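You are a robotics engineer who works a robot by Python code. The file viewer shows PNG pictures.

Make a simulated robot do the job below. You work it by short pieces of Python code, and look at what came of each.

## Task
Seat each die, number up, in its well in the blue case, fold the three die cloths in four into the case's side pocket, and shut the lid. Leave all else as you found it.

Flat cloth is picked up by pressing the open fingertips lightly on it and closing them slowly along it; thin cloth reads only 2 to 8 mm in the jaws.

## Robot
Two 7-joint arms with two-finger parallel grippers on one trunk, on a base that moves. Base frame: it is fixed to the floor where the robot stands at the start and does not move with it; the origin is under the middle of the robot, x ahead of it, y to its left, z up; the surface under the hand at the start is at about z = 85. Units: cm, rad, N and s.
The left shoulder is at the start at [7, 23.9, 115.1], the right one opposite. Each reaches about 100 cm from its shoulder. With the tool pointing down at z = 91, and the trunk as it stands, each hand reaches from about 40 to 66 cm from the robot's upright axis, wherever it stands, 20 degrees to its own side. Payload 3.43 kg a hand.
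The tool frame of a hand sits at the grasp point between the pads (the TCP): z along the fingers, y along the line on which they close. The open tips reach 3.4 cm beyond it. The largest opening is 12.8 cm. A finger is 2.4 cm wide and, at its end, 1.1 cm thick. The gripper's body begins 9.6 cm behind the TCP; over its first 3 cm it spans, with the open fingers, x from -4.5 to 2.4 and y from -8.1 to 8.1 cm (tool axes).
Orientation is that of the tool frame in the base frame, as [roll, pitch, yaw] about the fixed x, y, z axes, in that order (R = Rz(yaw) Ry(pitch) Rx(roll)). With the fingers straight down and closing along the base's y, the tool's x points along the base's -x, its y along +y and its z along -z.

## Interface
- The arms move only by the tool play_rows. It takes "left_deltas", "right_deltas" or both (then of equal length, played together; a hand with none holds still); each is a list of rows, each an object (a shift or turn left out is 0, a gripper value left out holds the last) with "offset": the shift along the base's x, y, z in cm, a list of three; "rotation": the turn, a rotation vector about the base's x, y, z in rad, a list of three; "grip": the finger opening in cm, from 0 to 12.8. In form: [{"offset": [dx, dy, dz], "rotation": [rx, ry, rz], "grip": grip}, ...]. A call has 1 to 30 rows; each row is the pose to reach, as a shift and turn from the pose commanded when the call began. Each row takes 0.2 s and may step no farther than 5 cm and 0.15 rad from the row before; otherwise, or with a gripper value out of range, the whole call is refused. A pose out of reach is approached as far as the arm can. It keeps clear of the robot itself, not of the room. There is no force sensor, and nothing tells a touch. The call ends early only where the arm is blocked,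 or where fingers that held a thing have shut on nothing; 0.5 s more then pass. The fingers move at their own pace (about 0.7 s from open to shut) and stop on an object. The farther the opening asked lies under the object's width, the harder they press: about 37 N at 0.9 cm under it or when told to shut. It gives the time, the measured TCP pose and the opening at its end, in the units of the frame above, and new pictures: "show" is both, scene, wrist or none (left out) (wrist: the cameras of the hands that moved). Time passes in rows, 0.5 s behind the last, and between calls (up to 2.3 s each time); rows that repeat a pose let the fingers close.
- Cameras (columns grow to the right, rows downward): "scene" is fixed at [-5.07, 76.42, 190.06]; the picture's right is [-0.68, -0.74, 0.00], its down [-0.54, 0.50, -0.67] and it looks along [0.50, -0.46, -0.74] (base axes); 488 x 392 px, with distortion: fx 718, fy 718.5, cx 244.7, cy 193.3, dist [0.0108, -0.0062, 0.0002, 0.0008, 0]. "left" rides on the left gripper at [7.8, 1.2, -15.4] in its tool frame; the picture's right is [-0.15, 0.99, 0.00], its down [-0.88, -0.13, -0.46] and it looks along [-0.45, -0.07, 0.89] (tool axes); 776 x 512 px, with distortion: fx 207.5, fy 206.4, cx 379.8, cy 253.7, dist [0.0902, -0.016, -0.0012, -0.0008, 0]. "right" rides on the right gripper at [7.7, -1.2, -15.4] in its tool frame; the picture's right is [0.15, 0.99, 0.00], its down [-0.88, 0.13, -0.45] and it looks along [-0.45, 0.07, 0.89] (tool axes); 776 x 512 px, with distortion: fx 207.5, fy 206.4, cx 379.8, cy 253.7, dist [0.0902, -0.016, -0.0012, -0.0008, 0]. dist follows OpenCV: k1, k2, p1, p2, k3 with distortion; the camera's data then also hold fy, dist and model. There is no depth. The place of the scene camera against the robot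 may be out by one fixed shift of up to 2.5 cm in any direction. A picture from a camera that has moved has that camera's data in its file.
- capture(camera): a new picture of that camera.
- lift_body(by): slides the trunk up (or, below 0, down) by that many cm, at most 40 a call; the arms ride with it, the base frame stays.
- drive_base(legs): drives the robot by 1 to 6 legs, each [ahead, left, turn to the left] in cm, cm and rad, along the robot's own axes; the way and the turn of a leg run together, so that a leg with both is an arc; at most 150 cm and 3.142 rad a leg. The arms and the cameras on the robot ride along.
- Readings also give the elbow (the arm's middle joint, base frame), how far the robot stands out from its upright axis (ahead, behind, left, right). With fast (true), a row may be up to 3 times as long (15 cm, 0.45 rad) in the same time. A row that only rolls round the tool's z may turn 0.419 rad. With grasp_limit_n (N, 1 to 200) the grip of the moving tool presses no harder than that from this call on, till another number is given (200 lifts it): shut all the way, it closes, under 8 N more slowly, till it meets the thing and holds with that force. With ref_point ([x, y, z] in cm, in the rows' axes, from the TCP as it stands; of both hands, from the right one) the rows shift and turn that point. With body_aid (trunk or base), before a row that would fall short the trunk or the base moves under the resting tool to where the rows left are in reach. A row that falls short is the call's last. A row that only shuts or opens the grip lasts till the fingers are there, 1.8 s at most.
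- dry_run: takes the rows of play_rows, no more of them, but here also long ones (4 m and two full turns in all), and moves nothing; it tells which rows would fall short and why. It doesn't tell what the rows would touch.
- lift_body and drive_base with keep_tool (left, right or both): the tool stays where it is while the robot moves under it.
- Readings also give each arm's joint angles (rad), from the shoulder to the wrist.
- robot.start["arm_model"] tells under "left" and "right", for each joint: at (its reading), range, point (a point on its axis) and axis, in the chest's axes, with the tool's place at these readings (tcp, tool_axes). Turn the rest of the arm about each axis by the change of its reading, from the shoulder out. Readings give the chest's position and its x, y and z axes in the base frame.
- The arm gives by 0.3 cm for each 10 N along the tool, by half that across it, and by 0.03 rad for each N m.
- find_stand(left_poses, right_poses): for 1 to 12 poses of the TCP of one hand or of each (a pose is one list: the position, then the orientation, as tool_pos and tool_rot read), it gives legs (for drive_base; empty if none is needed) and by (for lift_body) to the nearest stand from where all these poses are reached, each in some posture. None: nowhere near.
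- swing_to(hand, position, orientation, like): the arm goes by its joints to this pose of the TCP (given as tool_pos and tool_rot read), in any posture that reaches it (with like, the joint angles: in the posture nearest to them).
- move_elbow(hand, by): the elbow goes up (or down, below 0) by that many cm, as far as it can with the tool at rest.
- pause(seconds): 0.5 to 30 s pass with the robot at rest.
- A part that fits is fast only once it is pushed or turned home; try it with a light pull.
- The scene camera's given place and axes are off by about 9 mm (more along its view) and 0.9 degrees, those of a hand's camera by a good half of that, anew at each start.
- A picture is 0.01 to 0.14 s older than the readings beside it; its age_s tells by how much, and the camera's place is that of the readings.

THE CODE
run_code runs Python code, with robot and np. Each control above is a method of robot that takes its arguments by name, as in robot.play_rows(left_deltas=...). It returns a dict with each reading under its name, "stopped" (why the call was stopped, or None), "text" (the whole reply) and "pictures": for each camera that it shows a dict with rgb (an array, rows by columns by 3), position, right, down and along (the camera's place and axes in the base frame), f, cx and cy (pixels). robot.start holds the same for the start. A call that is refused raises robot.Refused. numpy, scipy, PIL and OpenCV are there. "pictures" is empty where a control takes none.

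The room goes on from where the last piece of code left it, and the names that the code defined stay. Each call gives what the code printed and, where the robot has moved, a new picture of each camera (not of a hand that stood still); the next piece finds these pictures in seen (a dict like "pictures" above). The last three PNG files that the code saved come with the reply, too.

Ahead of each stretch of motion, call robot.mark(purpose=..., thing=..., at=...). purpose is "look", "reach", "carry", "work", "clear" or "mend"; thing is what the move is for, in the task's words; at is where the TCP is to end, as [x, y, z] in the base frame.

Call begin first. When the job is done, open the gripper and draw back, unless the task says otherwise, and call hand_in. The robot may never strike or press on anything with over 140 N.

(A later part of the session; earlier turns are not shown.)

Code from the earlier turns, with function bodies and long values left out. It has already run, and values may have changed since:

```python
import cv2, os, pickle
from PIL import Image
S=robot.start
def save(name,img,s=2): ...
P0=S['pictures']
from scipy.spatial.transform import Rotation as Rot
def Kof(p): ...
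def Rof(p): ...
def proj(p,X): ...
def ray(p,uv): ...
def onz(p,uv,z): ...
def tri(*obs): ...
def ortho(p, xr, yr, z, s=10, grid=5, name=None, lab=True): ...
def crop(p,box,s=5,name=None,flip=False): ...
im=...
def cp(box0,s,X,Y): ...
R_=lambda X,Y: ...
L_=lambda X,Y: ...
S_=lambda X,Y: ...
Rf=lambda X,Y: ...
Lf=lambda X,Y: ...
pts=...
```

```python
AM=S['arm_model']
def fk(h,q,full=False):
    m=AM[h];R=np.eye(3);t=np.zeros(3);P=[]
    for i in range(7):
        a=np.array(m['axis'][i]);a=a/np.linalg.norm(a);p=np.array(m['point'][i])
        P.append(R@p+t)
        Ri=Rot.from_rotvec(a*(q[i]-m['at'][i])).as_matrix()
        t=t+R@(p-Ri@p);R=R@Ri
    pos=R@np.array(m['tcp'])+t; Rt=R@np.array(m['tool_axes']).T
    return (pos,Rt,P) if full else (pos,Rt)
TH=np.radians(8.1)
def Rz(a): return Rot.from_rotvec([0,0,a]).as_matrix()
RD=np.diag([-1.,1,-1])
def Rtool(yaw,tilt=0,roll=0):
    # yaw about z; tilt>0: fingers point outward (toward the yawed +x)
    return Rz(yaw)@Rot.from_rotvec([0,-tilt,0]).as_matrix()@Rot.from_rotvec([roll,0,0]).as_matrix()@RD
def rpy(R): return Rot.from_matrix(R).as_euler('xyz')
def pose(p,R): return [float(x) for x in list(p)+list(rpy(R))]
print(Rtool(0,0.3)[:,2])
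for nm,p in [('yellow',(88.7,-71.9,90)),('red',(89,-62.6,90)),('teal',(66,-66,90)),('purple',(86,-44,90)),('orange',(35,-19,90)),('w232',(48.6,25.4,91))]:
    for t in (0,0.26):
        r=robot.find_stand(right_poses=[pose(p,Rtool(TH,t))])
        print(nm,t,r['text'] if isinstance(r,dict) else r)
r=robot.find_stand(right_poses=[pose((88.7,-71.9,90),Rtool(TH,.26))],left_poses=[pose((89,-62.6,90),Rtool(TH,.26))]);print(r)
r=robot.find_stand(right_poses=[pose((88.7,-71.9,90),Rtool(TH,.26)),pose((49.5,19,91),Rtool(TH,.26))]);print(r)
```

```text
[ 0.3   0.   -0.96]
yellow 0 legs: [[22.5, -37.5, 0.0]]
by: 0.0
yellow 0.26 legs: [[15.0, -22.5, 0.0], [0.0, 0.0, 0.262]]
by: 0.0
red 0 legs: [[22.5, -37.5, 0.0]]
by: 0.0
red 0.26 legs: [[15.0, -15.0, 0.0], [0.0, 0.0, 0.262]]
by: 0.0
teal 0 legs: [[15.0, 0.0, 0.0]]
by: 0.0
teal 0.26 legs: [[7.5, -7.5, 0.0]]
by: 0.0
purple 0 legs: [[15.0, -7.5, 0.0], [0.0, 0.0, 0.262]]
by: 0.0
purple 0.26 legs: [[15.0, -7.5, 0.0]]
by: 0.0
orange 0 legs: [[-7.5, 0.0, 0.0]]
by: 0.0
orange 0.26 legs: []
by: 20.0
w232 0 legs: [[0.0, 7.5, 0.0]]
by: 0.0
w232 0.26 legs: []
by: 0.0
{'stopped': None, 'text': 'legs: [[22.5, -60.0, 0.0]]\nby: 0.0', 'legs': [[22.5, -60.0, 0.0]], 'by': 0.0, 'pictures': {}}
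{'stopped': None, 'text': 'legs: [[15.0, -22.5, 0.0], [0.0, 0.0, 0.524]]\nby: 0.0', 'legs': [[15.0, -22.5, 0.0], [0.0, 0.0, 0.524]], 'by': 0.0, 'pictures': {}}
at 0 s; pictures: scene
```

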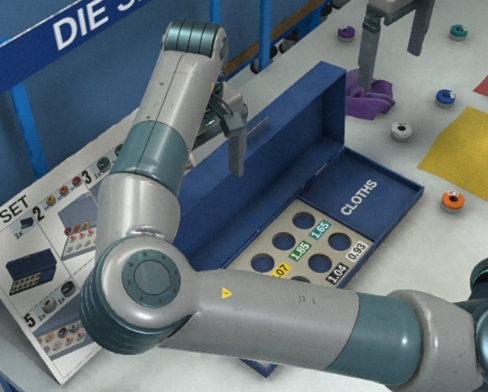

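```python
for p in [(110,-20,92),(130,0,92),(100,-20,92)]:
    r=robot.find_stand(right_poses=[pose(p,Rtool(TH,0))]);print(p,r['text'])
last=dict(S)
def cur(h): return np.array(last[h+'_tool_pos'],float),Rot.from_euler('xyz',last[h+'_tool_rot']).as_matrix()
def dry(h,targets):
    p0,R0=cur(h)
    rows=[{'offset':list(map(float,np.array(p)-p0)),'rotation':list(map(float,Rot.from_matrix(R@R0.T).as_rotvec()))} for p,R in targets]
    return robot.dry_run(**{h+'_deltas':rows})
for t in (0,0.2):
  for yaw in (0,0.5,-0.5,-1.2):
    r=dry('right',[((35,-19,105),Rtool(yaw,t)),((35,-19,89.5),Rtool(yaw,t))]);print(t,yaw,r['text'])
for t in (0,0.2):
    r=dry('right',[((45,0,105),Rtool(TH,t)),((48.6,25.4,100),Rtool(TH,t)),((48.6,25.4,90.5),Rtool(TH,t))]);print(t,r['text'])
print(r)
```

```text
(110, -20, 92) legs: None
by: None
(130, 0, 92) legs: None
by: None
(100, -20, 92) legs: [[15.0, -7.5, 0.0], [0.0, 0.0, 0.524]]
by: 0.0
0 0 right hand would fall short: row 2 (row 2: joint 4 at its end (1 is at the shoulder); short by 14.6 cm and 0.0 rad; the last pose is in reach with the trunk moved by -15.0 cm; with body_aid the robot looks for a place from which the rows are in reach)
0 0.5 right hand would fall short: row 2 (row 2: joint 4 at its end (1 is at the shoulder); short by 14.6 cm and 0.0 rad; the last pose is in reach with the trunk moved by -15.0 cm; with body_aid the robot looks for a place from which the rows are in reach)
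0 -0.5 right hand would fall short: row 2 (row 2: joint 4 at its end (1 is at the shoulder); short by 14.6 cm and 0.0 rad; the last pose is in reach with the trunk moved by -15.0 cm; with body_aid the robot looks for a place from which the rows are in reach)
0 -1.2 right hand would fall short: row 2 (row 2: joint 4 at its end (1 is at the shoulder); short by 14.6 cm and 0.0 rad; the last pose is in reach with the trunk moved by -15.0 cm; with body_aid the robot looks for a place from which the rows are in reach)
0.2 0 right hand would fall short: row 1, 2 (row 1: joint 4 at its end (1 is at the shoulder); short by 3.4 cm and 0.035 rad; the last pose is in reach with the trunk moved by 20.0 cm; with body_aid the robot looks for a place from which the rows are in reach)
0.2 0.5 right hand would fall short: row 1, 2 (row 1: joint 4 at its end (1 is at the shoulder); short by 3.4 cm and 0.087 rad; the last pose is in reach with the trunk moved by 20.0 cm; with body_aid the robot looks for a place from which the rows are in reach)
0.2 -0.5 right hand would fall short: row 1, 2 (row 1: joint 4 at its end (1 is at the shoulder); short by 2.8 cm and 0.07 rad; the last pose is in reach with the trunk moved by 20.0 cm; with body_aid the robot looks for a place from which the rows are in reach)
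0.2 -1.2 right hand would fall short: row 1, 2 (row 1: joint 4 at its end (1 is at the shoulder); short by 0.5 cm and 0.017 rad; the last pose is in reach with the trunk moved by 15.0 cm; with body_aid the robot looks for a place from which the rows are in reach)
0 right hand would fall short: row 2, 3 (row 2: the arm would meet the other arm; short by 6.8 cm and 0.0 rad; the last pose is in reach with the trunk moved by 10.0 cm; with body_aid the robot looks for a place from which the rows are in reach)
0.2 every row is in reach
{'stopped': None, 'text': 'every row is in reach', 'every row is in reach': '', 'pictures': {}}
at 0 s; pictures: scene
```

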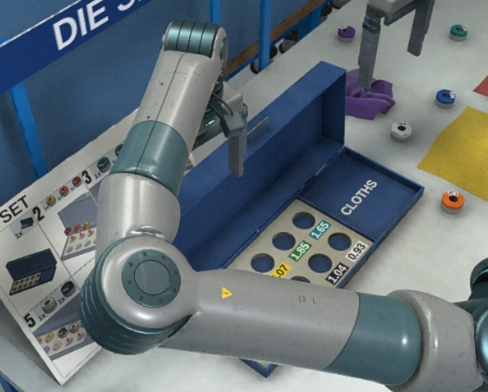

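```python
a=ortho(P0['left'],(34,56),(0,38),87.25,36,grid=2)
Image.fromarray(a).save('a.png')
b=np.concatenate([crop(P0['right'],(330,55,390,115),8),crop(P0['right'],(280,170,340,230),8),crop(P0['right'],(195,155,255,215),8)],1)
c=np.concatenate([crop(P0['left'],(25,85,85,145),8),crop(P0['left'],(505,95,565,155),8),crop(P0['right'],(700,180,760,240),8)],1)
d=np.concatenate([crop(P0['scene'],(432,180,472,220),12),crop(P0['scene'],(382,112,422,152),12),crop(P0['scene'],(425,80,465,120),12)],1)
Image.fromarray(np.concatenate([b,c,d],0)).save('b.png')
```

```text
at 0 s; pictures: a.png, b.png
```

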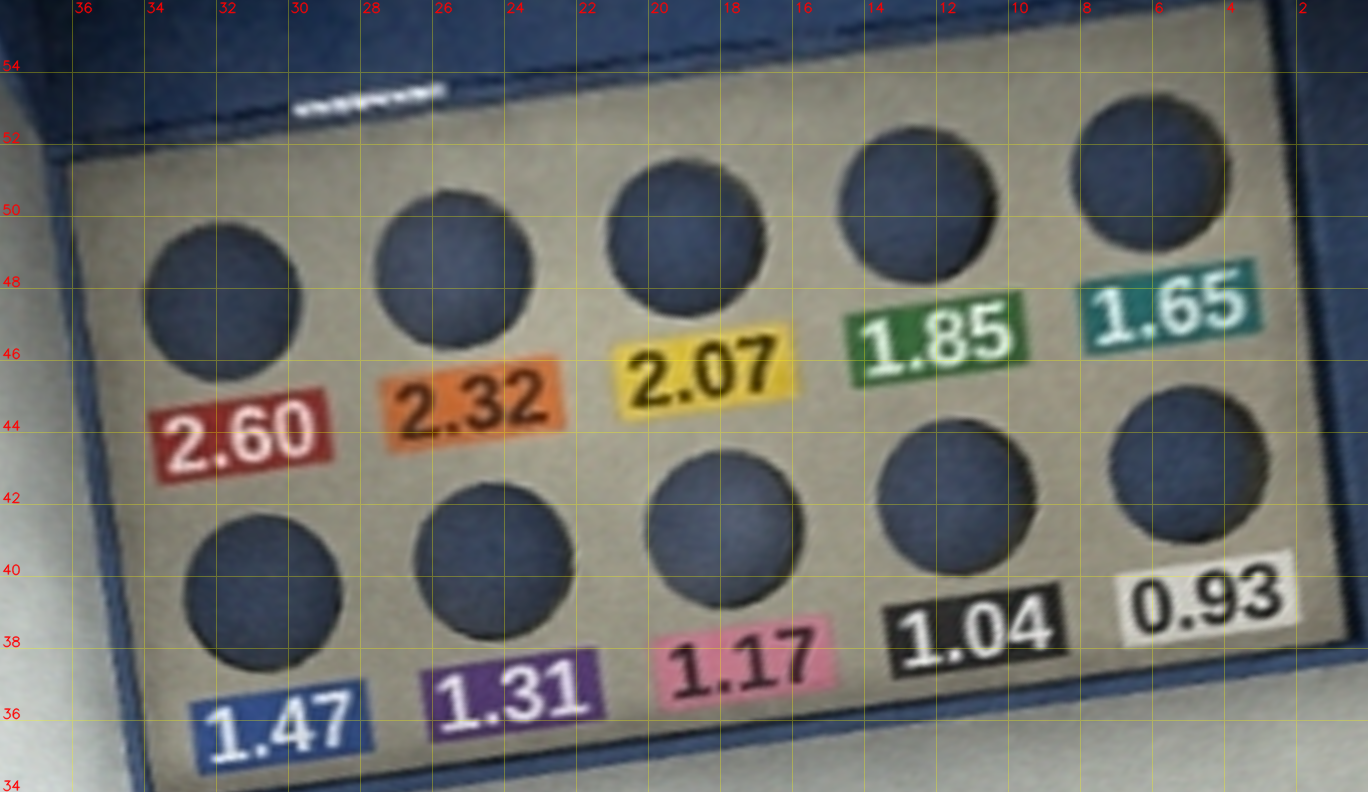

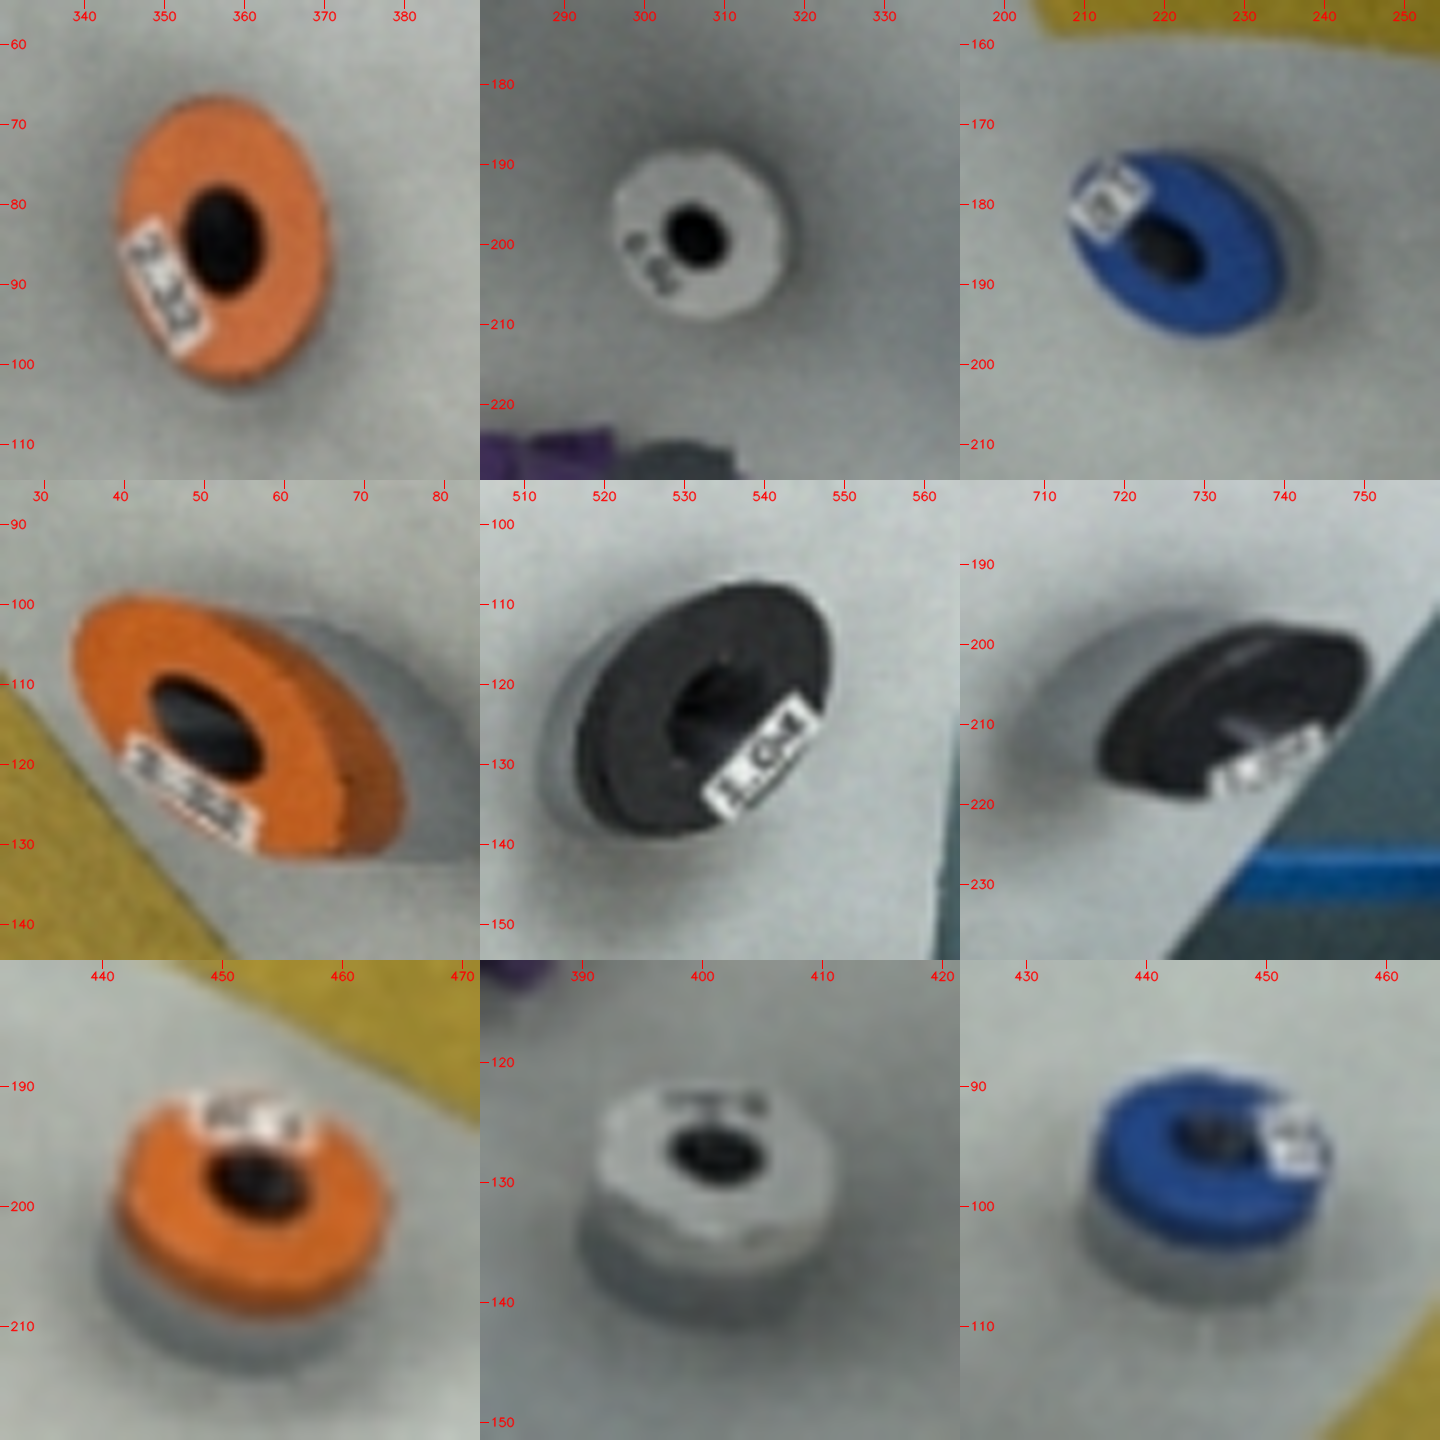

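```python
def toolpose(st,h): return np.array(st[h+'_tool_pos'],float),Rot.from_euler('xyz',st[h+'_tool_rot']).as_matrix()
MOUNT0={}
for h in ('left','right'):
    p,R=toolpose(S,h);c=P0[h]
    MOUNT0[h]=(R.T@(c['position']-p),Rof(c)@R)
    print(h,MOUNT0[h][0],'\n',np.round(MOUNT0[h][1],4))
def cropm(p,box,s,marks):
    im=crop(p,box,s)
    for uv in marks:
        cv2.circle(im,(int((uv[0]-box[0]+.5)*s),int((uv[1]-box[1]+.5)*s)),3,(0,255,0),-1)
    return im
rows=[]
for h,b1,b2 in (('right',(260,210,340,290),(425,230,505,310)),('left',(260,225,340,305),(430,205,510,285))):
    p,R=toolpose(S,h)
    X=np.array([[x,s*y,z] for x in(-1.2,1.2) for s in(-1,1) for y in (6.4,7.5) for z in (3.4,0)])@R.T+p
    uv=proj(P0[h],X)
    q=dict(P0[h]);q['rgb']=(255*(P0[h]['rgb']/255.)**0.6).astype(np.uint8)
    rows.append(np.concatenate([cropm(q,b1,9,uv),cropm(q,b2,9,uv)],1))
Image.fromarray(np.concatenate(rows,0)).save('a.png')
```

```text
left [  7.81   1.02 -15.38] 
 [[-0.15  0.99  0.  ]
 [-0.88 -0.13 -0.46]
 [-0.45 -0.07  0.89]]
right [  7.64  -1.26 -15.41] 
 [[ 0.15  0.99  0.  ]
 [-0.88  0.13 -0.45]
 [-0.45  0.07  0.89]]
at 0 s; pictures: a.png
```

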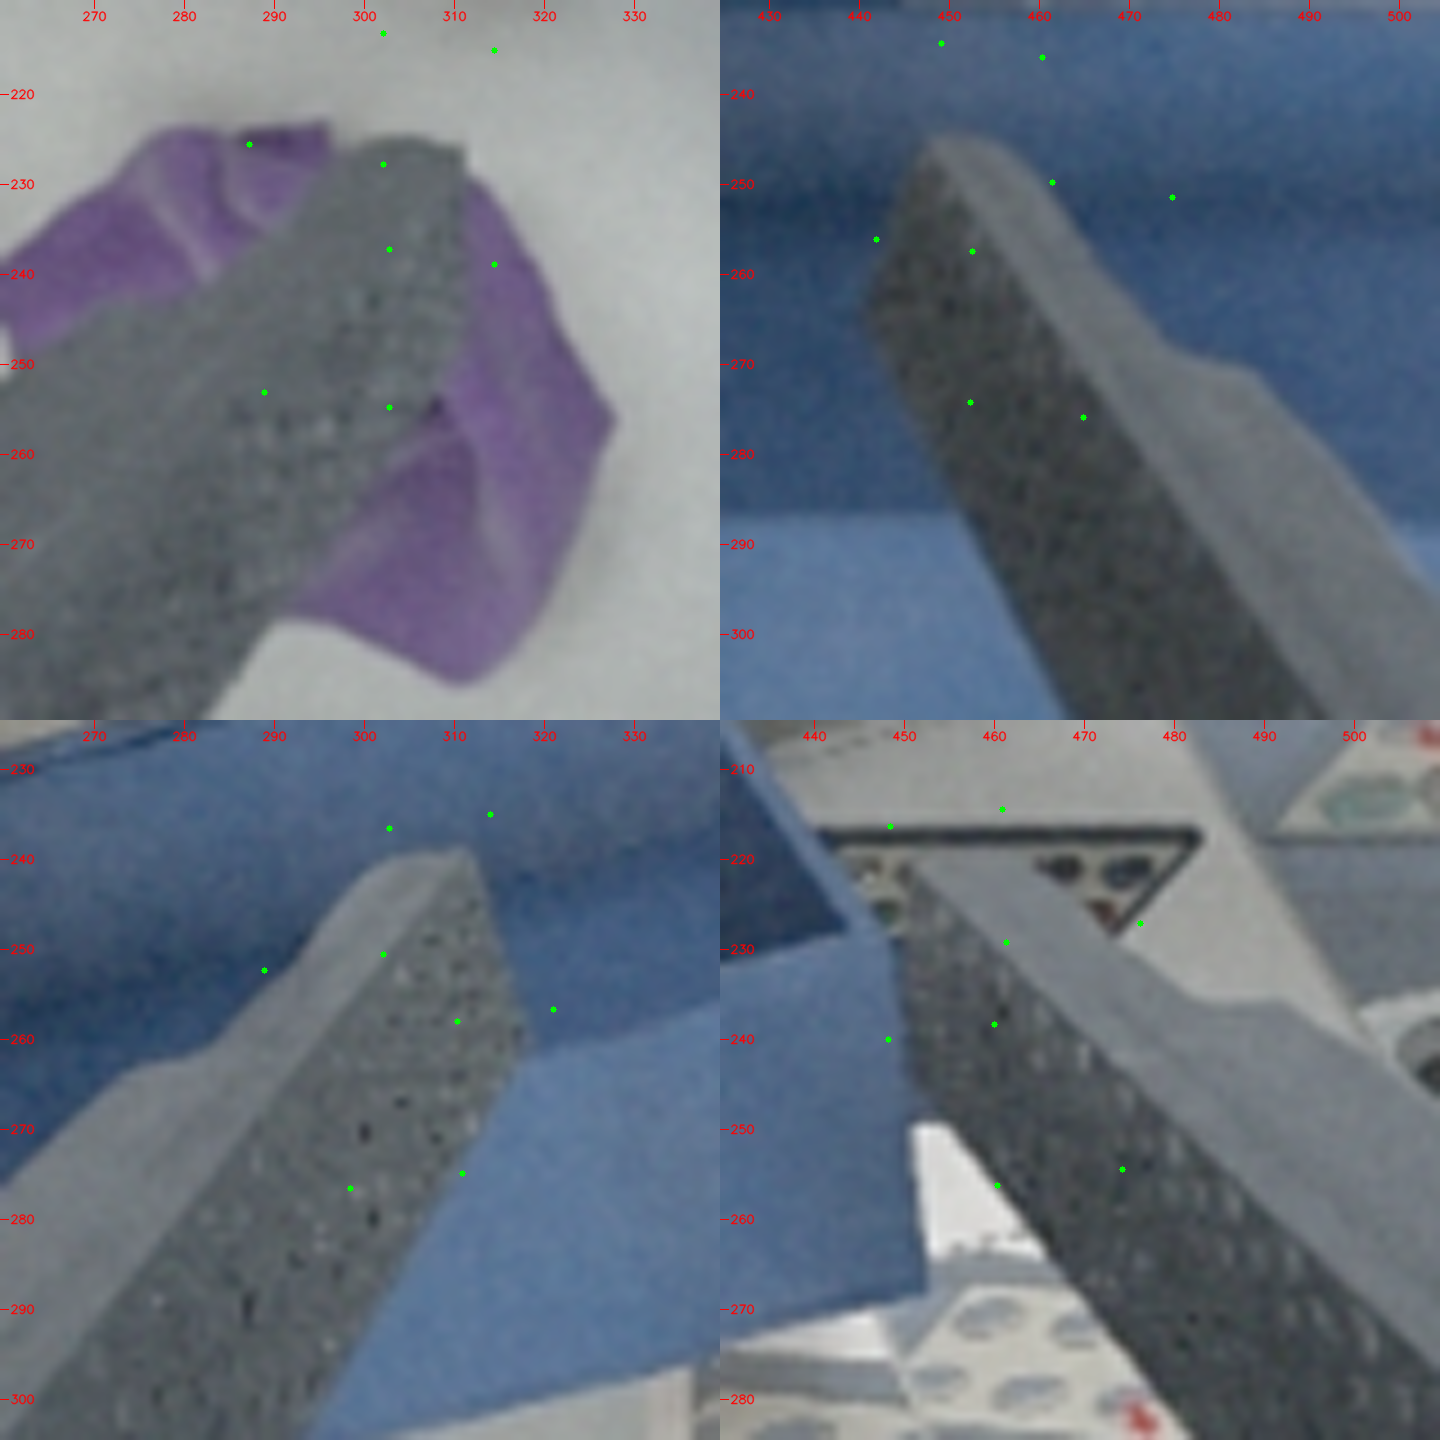

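```python
from scipy.spatial.transform import Slerp
cmd={h:list(toolpose(S,h))+[12.8] for h in ('left','right')}
VIEWS=[]   # stored hand pictures
stand=0
def store(r):
    global last
    if 'left_tool_pos' in r: last=dict(r)
    out={}
    for h,p in r.get('pictures',{}).items():
        q=dict(p);q['h']=h;q['stand']=stand;q['t']=last.get('time')
        if h!='scene':
            q['tcp']=toolpose(last,h);q['open']=last[h+'_opening'];q['cmd']=(cmd[h][0].copy(),cmd[h][1].copy())
        q['id']=len(VIEWS);VIEWS.append(q);out[h]=q
    return out
V0=store(S)
def plan(h,kfs,v=4.0,w=0.13,blend=3.0,start=None,ramp=2.0):
    """kfs: list of dict(p,R,g,v); returns row poses"""
    p0,R0,g0=start if start is not None else cmd[h]
    K=[dict(p=np.array(p0,float),R=R0,g=g0,v=v)]
    for k in kfs:
        K.append(dict(p=np.array(k.get('p',K[-1]['p']),float),R=k.get('R',K[-1]['R']),g=k.get('g',K[-1]['g']),v=k.get('v',v),b=k.get('b',blend)))
    n=len(K)-1;N=60
    T=np.linspace(0,n,n*N+1)
    Pk=np.array([k['p'] for k in K]);L=np.linalg.norm(np.diff(Pk,axis=0),axis=1)
    P=np.stack([np.interp(T,np.arange(n+1),Pk[:,i]) for i in range(3)],1)
    for j in range(1,n):
        b=K[j]['b']
        if b<=0 or L[j-1]<1e-6 or L[j]<1e-6: continue
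        fa=min(.5,b/L[j-1]);fb=min(.5,b/L[j])
        A=Pk[j]+(Pk[j-1]-Pk[j])*fa;B=Pk[j]+(Pk[j+1]-Pk[j])*fb
        m=(T>j-fa)&(T<j+fb);tt=T[m]
        s=np.where(tt<j,0.5*(tt-(j-fa))/fa,0.5+0.5*(tt-j)/fb)[:,None]
        P[m]=(1-s)**2*A+2*s*(1-s)*Pk[j]+s*s*B
    sl=Slerp(np.arange(n+1),Rot.from_matrix([k['R'] for k in K]))
    Rs=sl(T);G=np.interp(T,np.arange(n+1),[k['g'] for k in K])
    vv=np.array([K[min(int(t)+1,n)]['v'] for t in T[:-1]])
    ds=np.maximum(np.linalg.norm(np.diff(P,axis=0),axis=1)/vv,(Rs[1:]*Rs[:-1].inv()).magnitude()/w)
    ds=np.maximum(ds,np.abs(np.diff(G))/3.0)+1e-9
    s=np.r_[0,np.cumsum(ds)];tot=s[-1]
    nr=max(1,int(np.ceil(tot+min(ramp,tot)-1e-6)))
    r=min(ramp,nr/2);t=np.arange(1,nr+1.)
    if r>0:
        f=np.where(t<r,t*t/(2*r),np.where(t>nr-r,nr-r-(nr-t)**2/(2*r),t-r/2))/(nr-r)
    else: f=t/nr
    Ti=np.clip(np.interp(f*tot,s,T),0,n)
    return [(np.array([np.interp(x,T,P[:,i]) for i in range(3)]),sl([x]).as_matrix()[0],float(np.interp(x,T,G))) for x in Ti]
def torows(h,path,base=None):
    p0,R0,g0=base if base is not None else cmd[h]
    return [{'offset':[float(x) for x in p-p0],'rotation':[float(x) for x in Rot.from_matrix(R@R0.T).as_rotvec()],'grip':float(np.clip(g,0,12.8))} for p,R,g in path]
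def pad(paths):
    n=max(len(p) for p in paths.values())
    return {h:p+[p[-1]]*(n-len(p)) for h,p in paths.items()},n
def check(**paths):
    paths,n=pad(paths)
    idx=np.unique(np.round(np.linspace(0,n-1,min(n,30))).astype(int))
    r=robot.dry_run(**{h+'_deltas':torows(h,[p[i] for i in idx]) for h,p in paths.items()})
    print('dry',n,'rows:',r['text']);return r['text'].startswith('every row')
def status(r=None):
    r=r or last
    for h in ('left','right'):
        p,R=toolpose(r,h)
        print(h,p,'err',p-cmd[h][0],np.round(Rot.from_matrix(R@cmd[h][1].T).as_rotvec()*1000),'open',r[h+'_opening'],'q',np.array(r[h+'_joint angles']),'elb',r[h+'_elbow'])
    print('t',r['time'],'base',r['robot x, y, heading'],'chest',r['chest position'],'stopped',r.get('stopped'))
def play(show='wrist',quiet=False,kw={},**paths):
    paths,n=pad(paths);out={}
    nc=int(np.ceil(n/30));b=np.round(np.linspace(0,n,nc+1)).astype(int)
    for i0,i1 in zip(b[:-1],b[1:]):
        a={h+'_deltas':torows(h,p[i0:i1]) for h,p in paths.items()}
        r=robot.play_rows(show=show if i1==n else 'none',**a,**kw)
        for h,p in paths.items(): cmd[h]=[p[i1-1][0].copy(),p[i1-1][1].copy(),p[i1-1][2]]
        out=store(r)
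        if r['stopped']:
            print('STOPPED',r['text'])
            for h in paths: cmd[h][:2]=toolpose(r,h)
            raise RuntimeError('stopped')
    if not quiet: status()
    return out
TILT=0.15
Rg=Rtool(TH,TILT)
def tcp_for_tip(tip,R): return np.array(tip,float)-3.4*R[:,2]
for yaw in (TH,-0.3,-0.6):
    Ro=Rtool(yaw,TILT)
    pl=plan('left',[dict(p=(42,3,106),R=Rtool((yaw)/2,TILT/2),g=9),dict(p=tcp_for_tip((34.9,-19,93),Ro),R=Ro,g=7),dict(p=tcp_for_tip((34.9,-19,86.8),Ro))])
    pr=plan('right',[dict(p=(45,-36,120),R=Rtool(-0.6,0)),dict(p=(34,-56,122),R=Rtool(-1.1,0))])
    check(left=pl,right=pr)
```

```text
dry 18 rows: right hand would fall short: row 12, 13, 14, 15, 16, 17, 18 (row 12: joint 1, 6 at its end (1 is at the shoulder); short by 4.0 cm and 0.087 rad; another posture of the arm reaches the last pose; with body_aid the robot looks for a place from which the rows are in reach)
dry 18 rows: right hand would fall short: row 12, 13, 14, 15, 16, 17, 18 (row 12: joint 1, 6 at its end (1 is at the shoulder); short by 4.0 cm and 0.087 rad; another posture of the arm reaches the last pose; with body_aid the robot looks for a place from which the rows are in reach)
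dry 18 rows: right hand would fall short: row 12, 13, 14, 15, 16, 17, 18 (row 12: joint 1, 6 at its end (1 is at the shoulder); short by 4.0 cm and 0.087 rad; another posture of the arm reaches the last pose; with body_aid the robot looks for a place from which the rows are in reach)
at 0 s; pictures: scene
```

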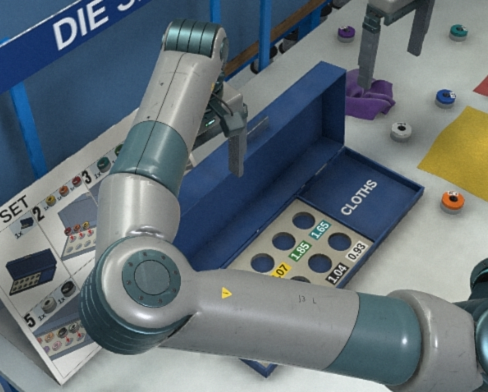

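```python
Ro=Rtool(-0.2,TILT)
pl1=plan('left',[dict(p=(42,5,106),R=Rtool(-0.1,TILT/2),g=9)])
pr1=plan('right',[dict(p=(47,-38,116),R=Rtool(-0.35,0),g=9)])
pl2=plan('left',[dict(p=tcp_for_tip((34.9,-19,94),Ro),R=Ro,g=7),dict(p=tcp_for_tip((34.9,-19,86.8),Ro))],start=pl1[-1])
pr2=plan('right',[dict(p=(38,-56,114),R=Rtool(-1.0,0),g=7)],start=pr1[-1])
a,_=pad(dict(left=pl1,right=pr1))
if check(left=a['left']+pl2,right=a['right']+pr2):
    robot.mark(purpose='reach',thing='orange die 2.32',at=[34.4,-18.9,90.2])
    V1=play(left=pl1,right=pr1)
```

```text
dry 20 rows: right hand would fall short: row 16, 17, 18, 19, 20 (row 16: joint 1, 6 at its end (1 is at the shoulder); short by 0.9 cm and 0.035 rad; another posture of the arm reaches the last pose; with body_aid the robot looks for a place from which the rows are in reach)
at 0 s; pictures: scene
```

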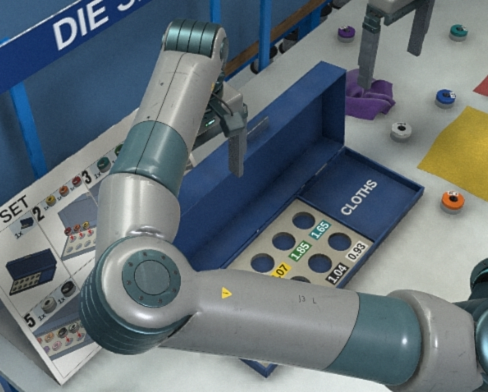

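```python
for p,yaw,t in [((38,-56,108),-1.0,0),((40,-52,112),-1.0,0),((42,-52,114),-1.2,0.1),((38,-50,110),-1.3,0.1),((45,-50,114),-1.3,0.15),((38,-56,114),-1.0,0.15)]:
    pr2=plan('right',[dict(p=p,R=Rtool(yaw,t),g=7)],start=pr1[-1])
    print(p,yaw,t,end=' ');check(left=a['left']+pl2,right=a['right']+pr2)
```

```text
(38, -56, 108) -1.0 0 dry 20 rows: right hand would fall short: row 17, 18, 19, 20 (row 17: joint 6 at its end (1 is at the shoulder); short by 0.7 cm and 0.017 rad; another posture of the arm reaches the last pose; with body_aid the robot looks for a place from which the rows are in reach)
(40, -52, 112) -1.0 0 dry 20 rows: every row is in reach
(42, -52, 114) -1.2 0.1 dry 20 rows: every row is in reach
(38, -50, 110) -1.3 0.1 dry 20 rows: every row is in reach
(45, -50, 114) -1.3 0.15 dry 20 rows: every row is in reach
(38, -56, 114) -1.0 0.15 dry 20 rows: right hand would fall short: row 16, 17, 18, 19, 20 (row 16: joint 1, 6 at its end (1 is at the shoulder); short by 1.1 cm and 0.035 rad; another posture of the arm reaches the last pose; with body_aid the robot looks for a place from which the rows are in reach)
at 0 s; pictures: scene
```

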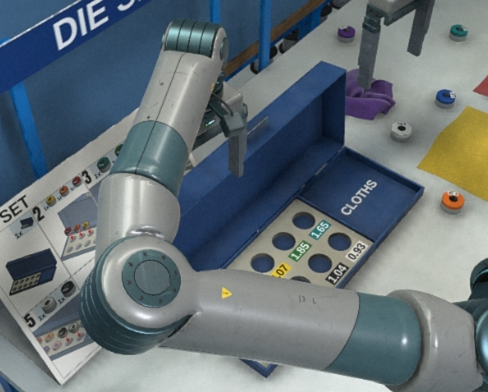

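```python
robot.mark(purpose='reach',thing='orange die 2.32',at=[34.4,-18.9,90.2])
V1=play(left=pl1,right=pr1)
```

```text
left [ 41.85   4.89 106.14] err [-0.15 -0.11  0.14] [ 4. -0.  1.] open 9.1 q [ 2.15  0.41 -1.75  2.23 -1.18  1.32 -1.52] elb [41.2, 38.2, 136.8]
right [ 46.8  -38.07 116.09] err [-0.2  -0.07  0.09] [-4. -1.  2.] open 9.17 q [ 2.2   1.11 -1.66  1.96 -1.12  1.9  -1.88] elb [24.8, -60.9, 127.7]
t 3.1 base [0.3, -0.07, 0.001] chest [0.38, -0.13, 115.02] stopped None
at 3 s; pictures: scene, right, left
```

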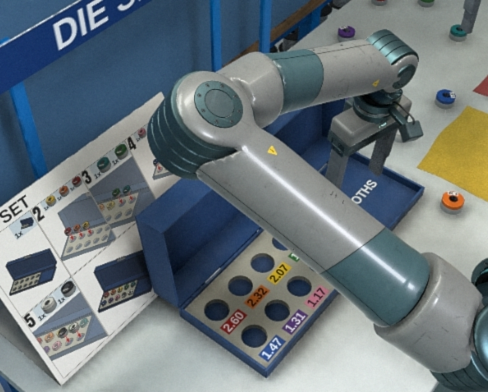

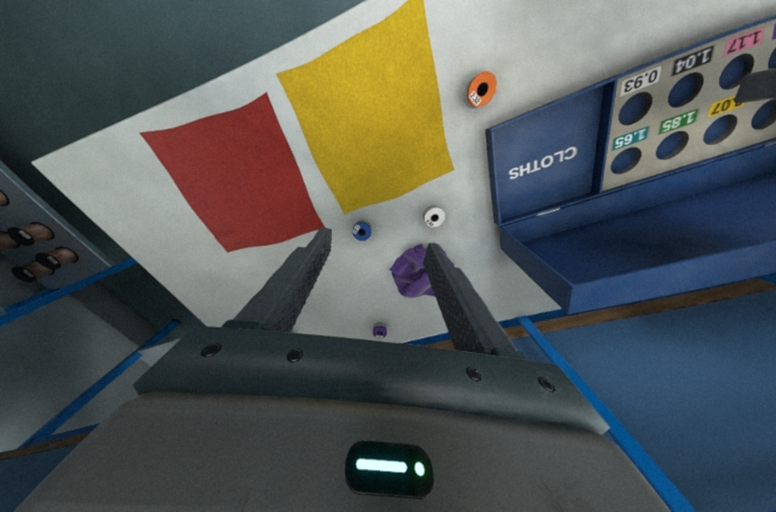

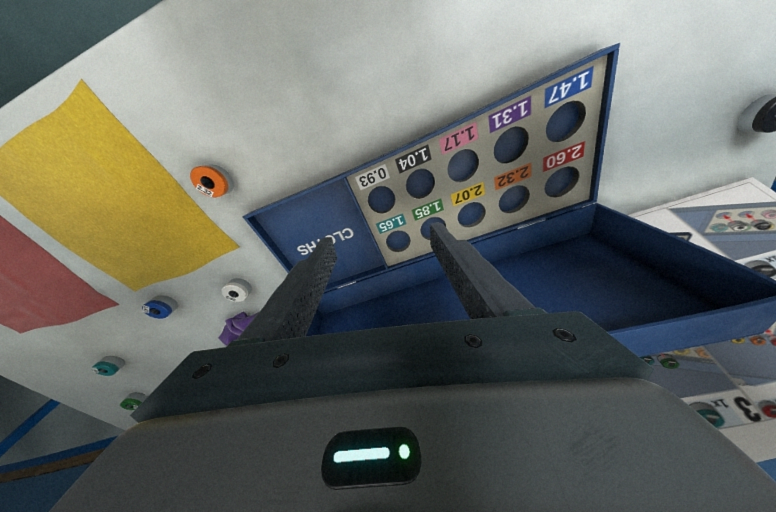

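```python
ortho(V1['right'],(5,105),(-105,30),85.2,10,name='a.png')
ortho(V1['left'],(5,105),(-85,65),85.2,10,name='b.png')
save('c.png',seen['scene']['rgb'],3)
```

```text
at 3 s; pictures: a.png, b.png, c.png
```

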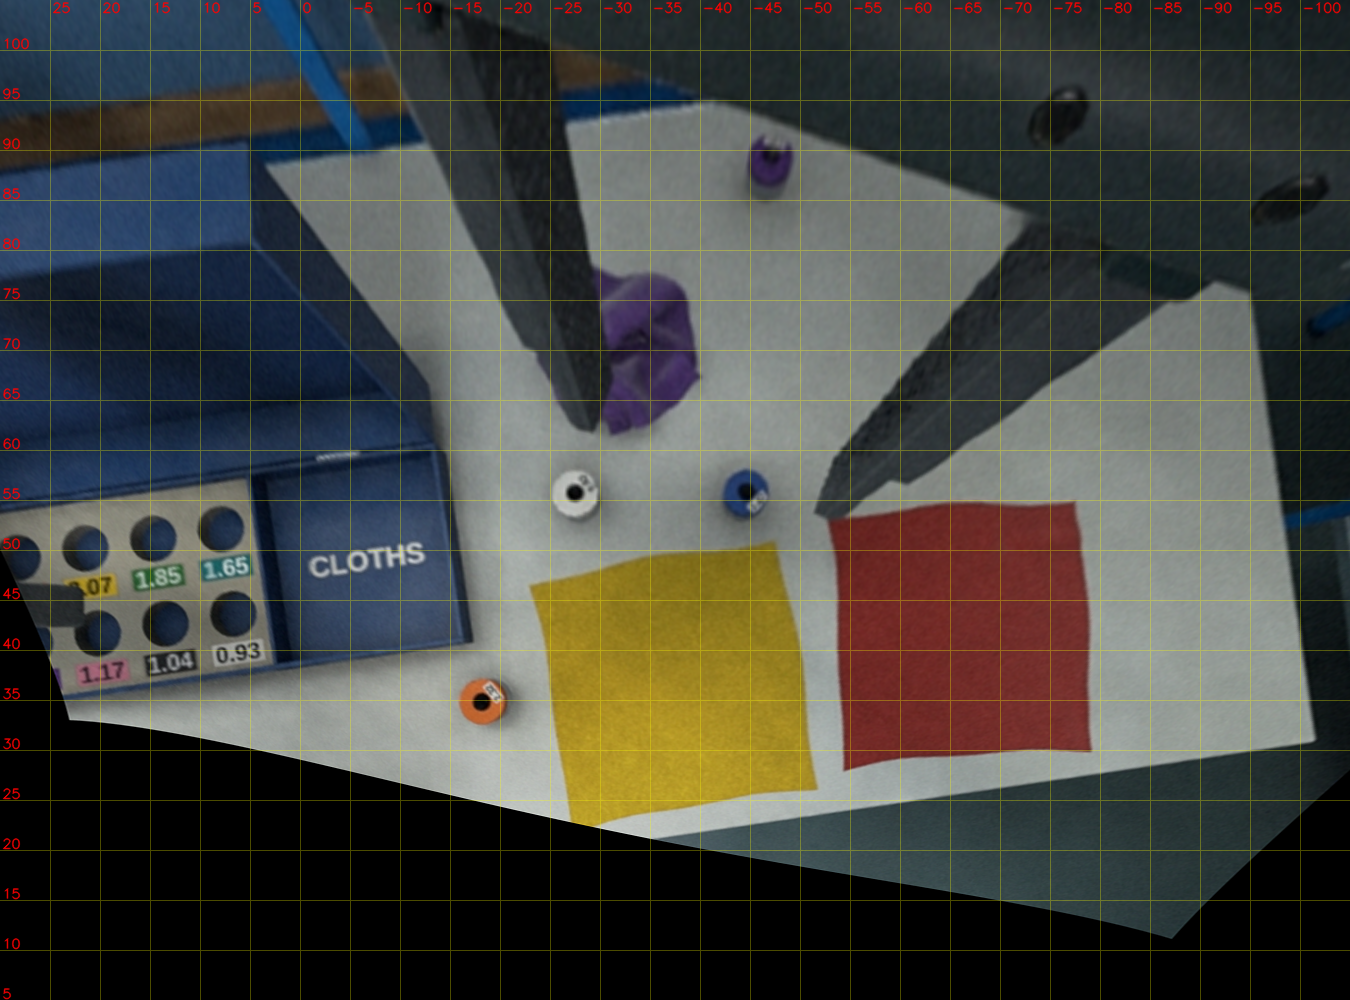

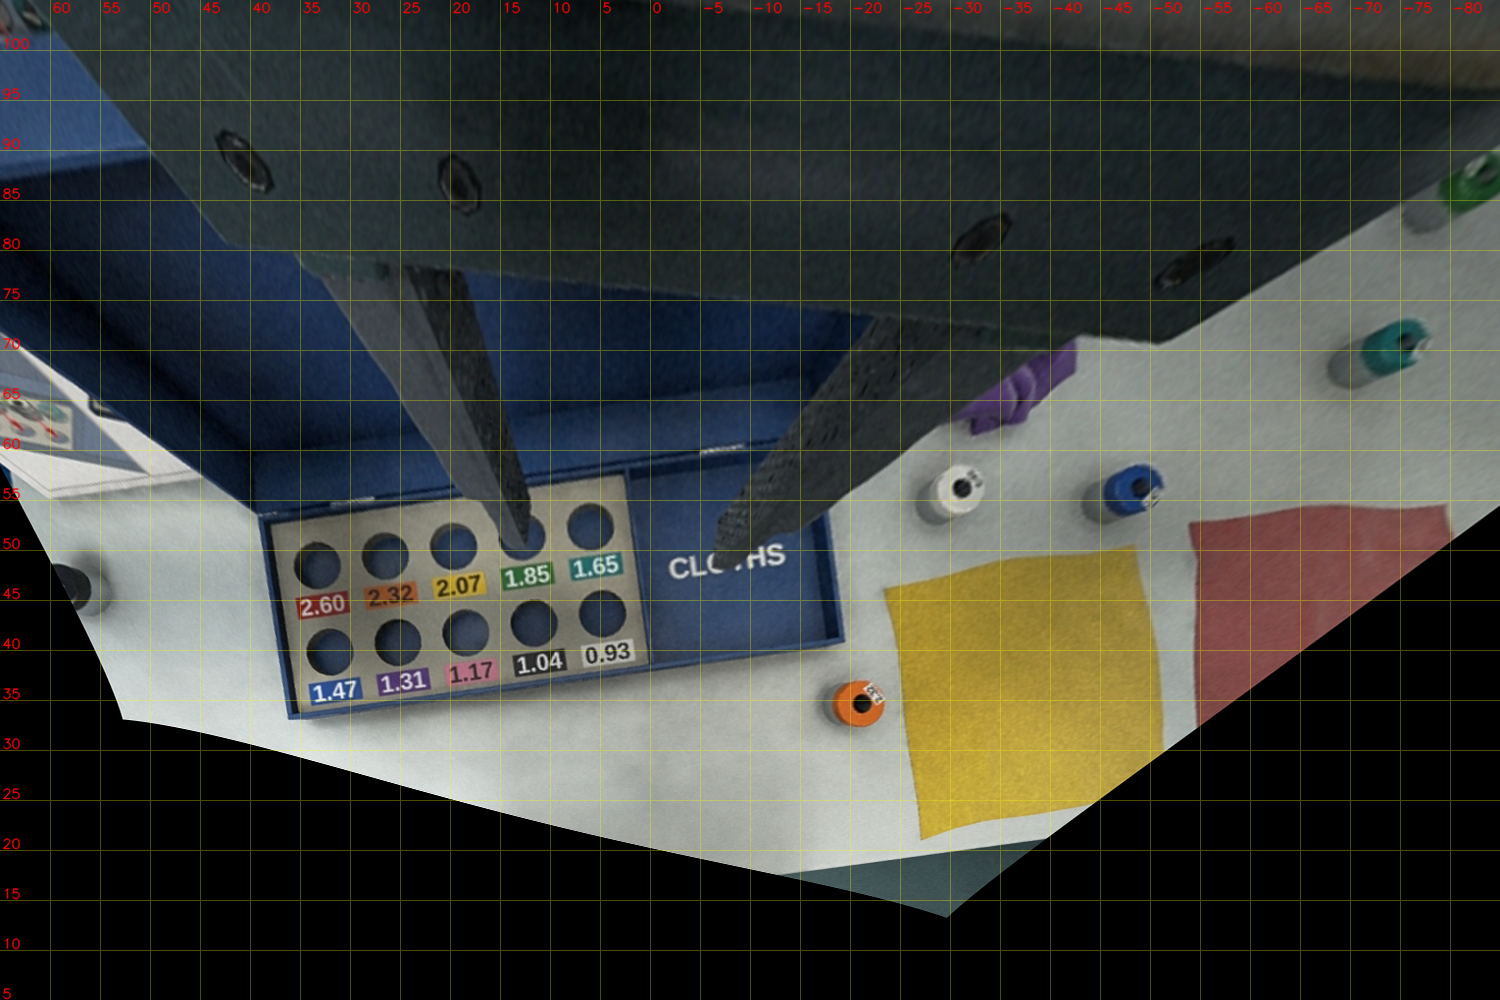

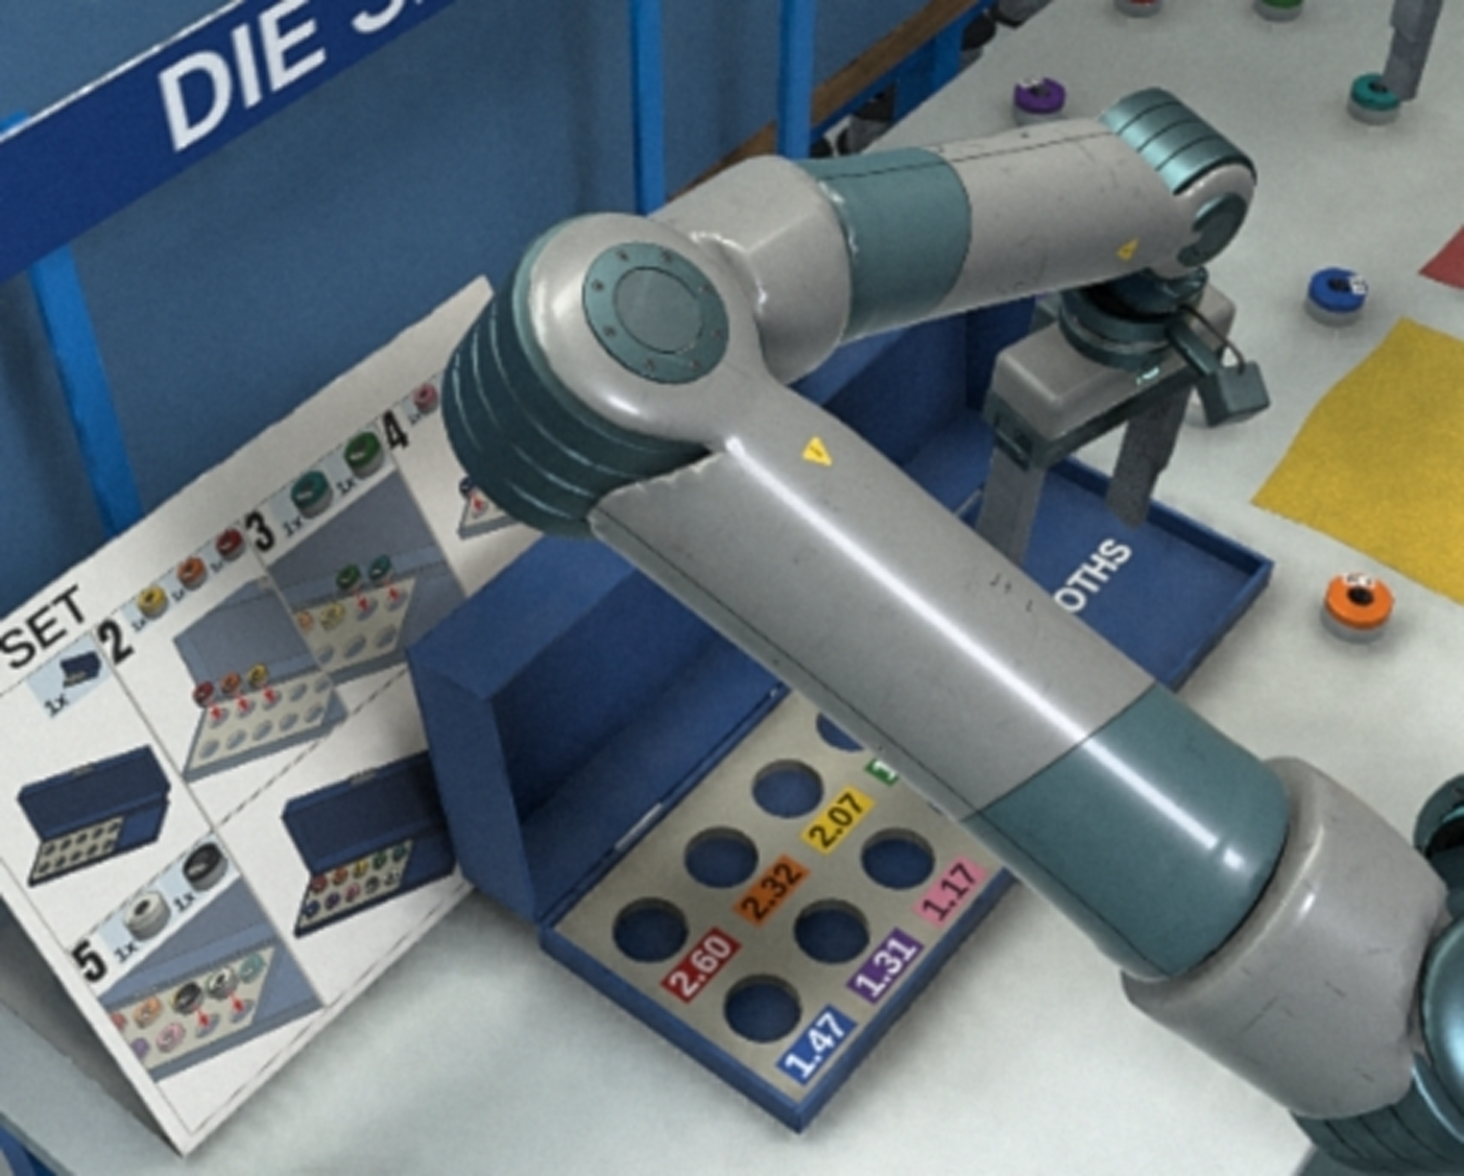

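```python
pl=plan('left',[dict(p=tcp_for_tip((34.9,-19,93),Ro),R=Ro,g=6.5)])
pr=plan('right',[dict(p=(39,-50,110),R=Rtool(-1.2,0.1),g=6.5)])
if check(left=pl,right=pr):
    V2=play(left=pl,right=pr)
```

```text
dry 9 rows: every row is in reach
left [ 34.28 -18.99  96.42] err [-0.12 -0.09  0.06] [ 0.  2. -1.] open 6.6 q [ 2.06 -0.25 -1.76  1.97 -1.38  1.17 -1.18] elb [43.2, 10.2, 133.8]
right [ 38.91 -50.09 110.02] err [-0.09 -0.09  0.02] [4. 1. 1.] open 6.5 q [ 2.23  1.47 -1.7   2.15 -1.31  2.01 -1.23] elb [13.3, -66.2, 119.5]
t 5.6 base [0.3, -0.07, 0.001] chest [0.33, -0.31, 115.08] stopped None
at 6 s; pictures: scene, right, left
```

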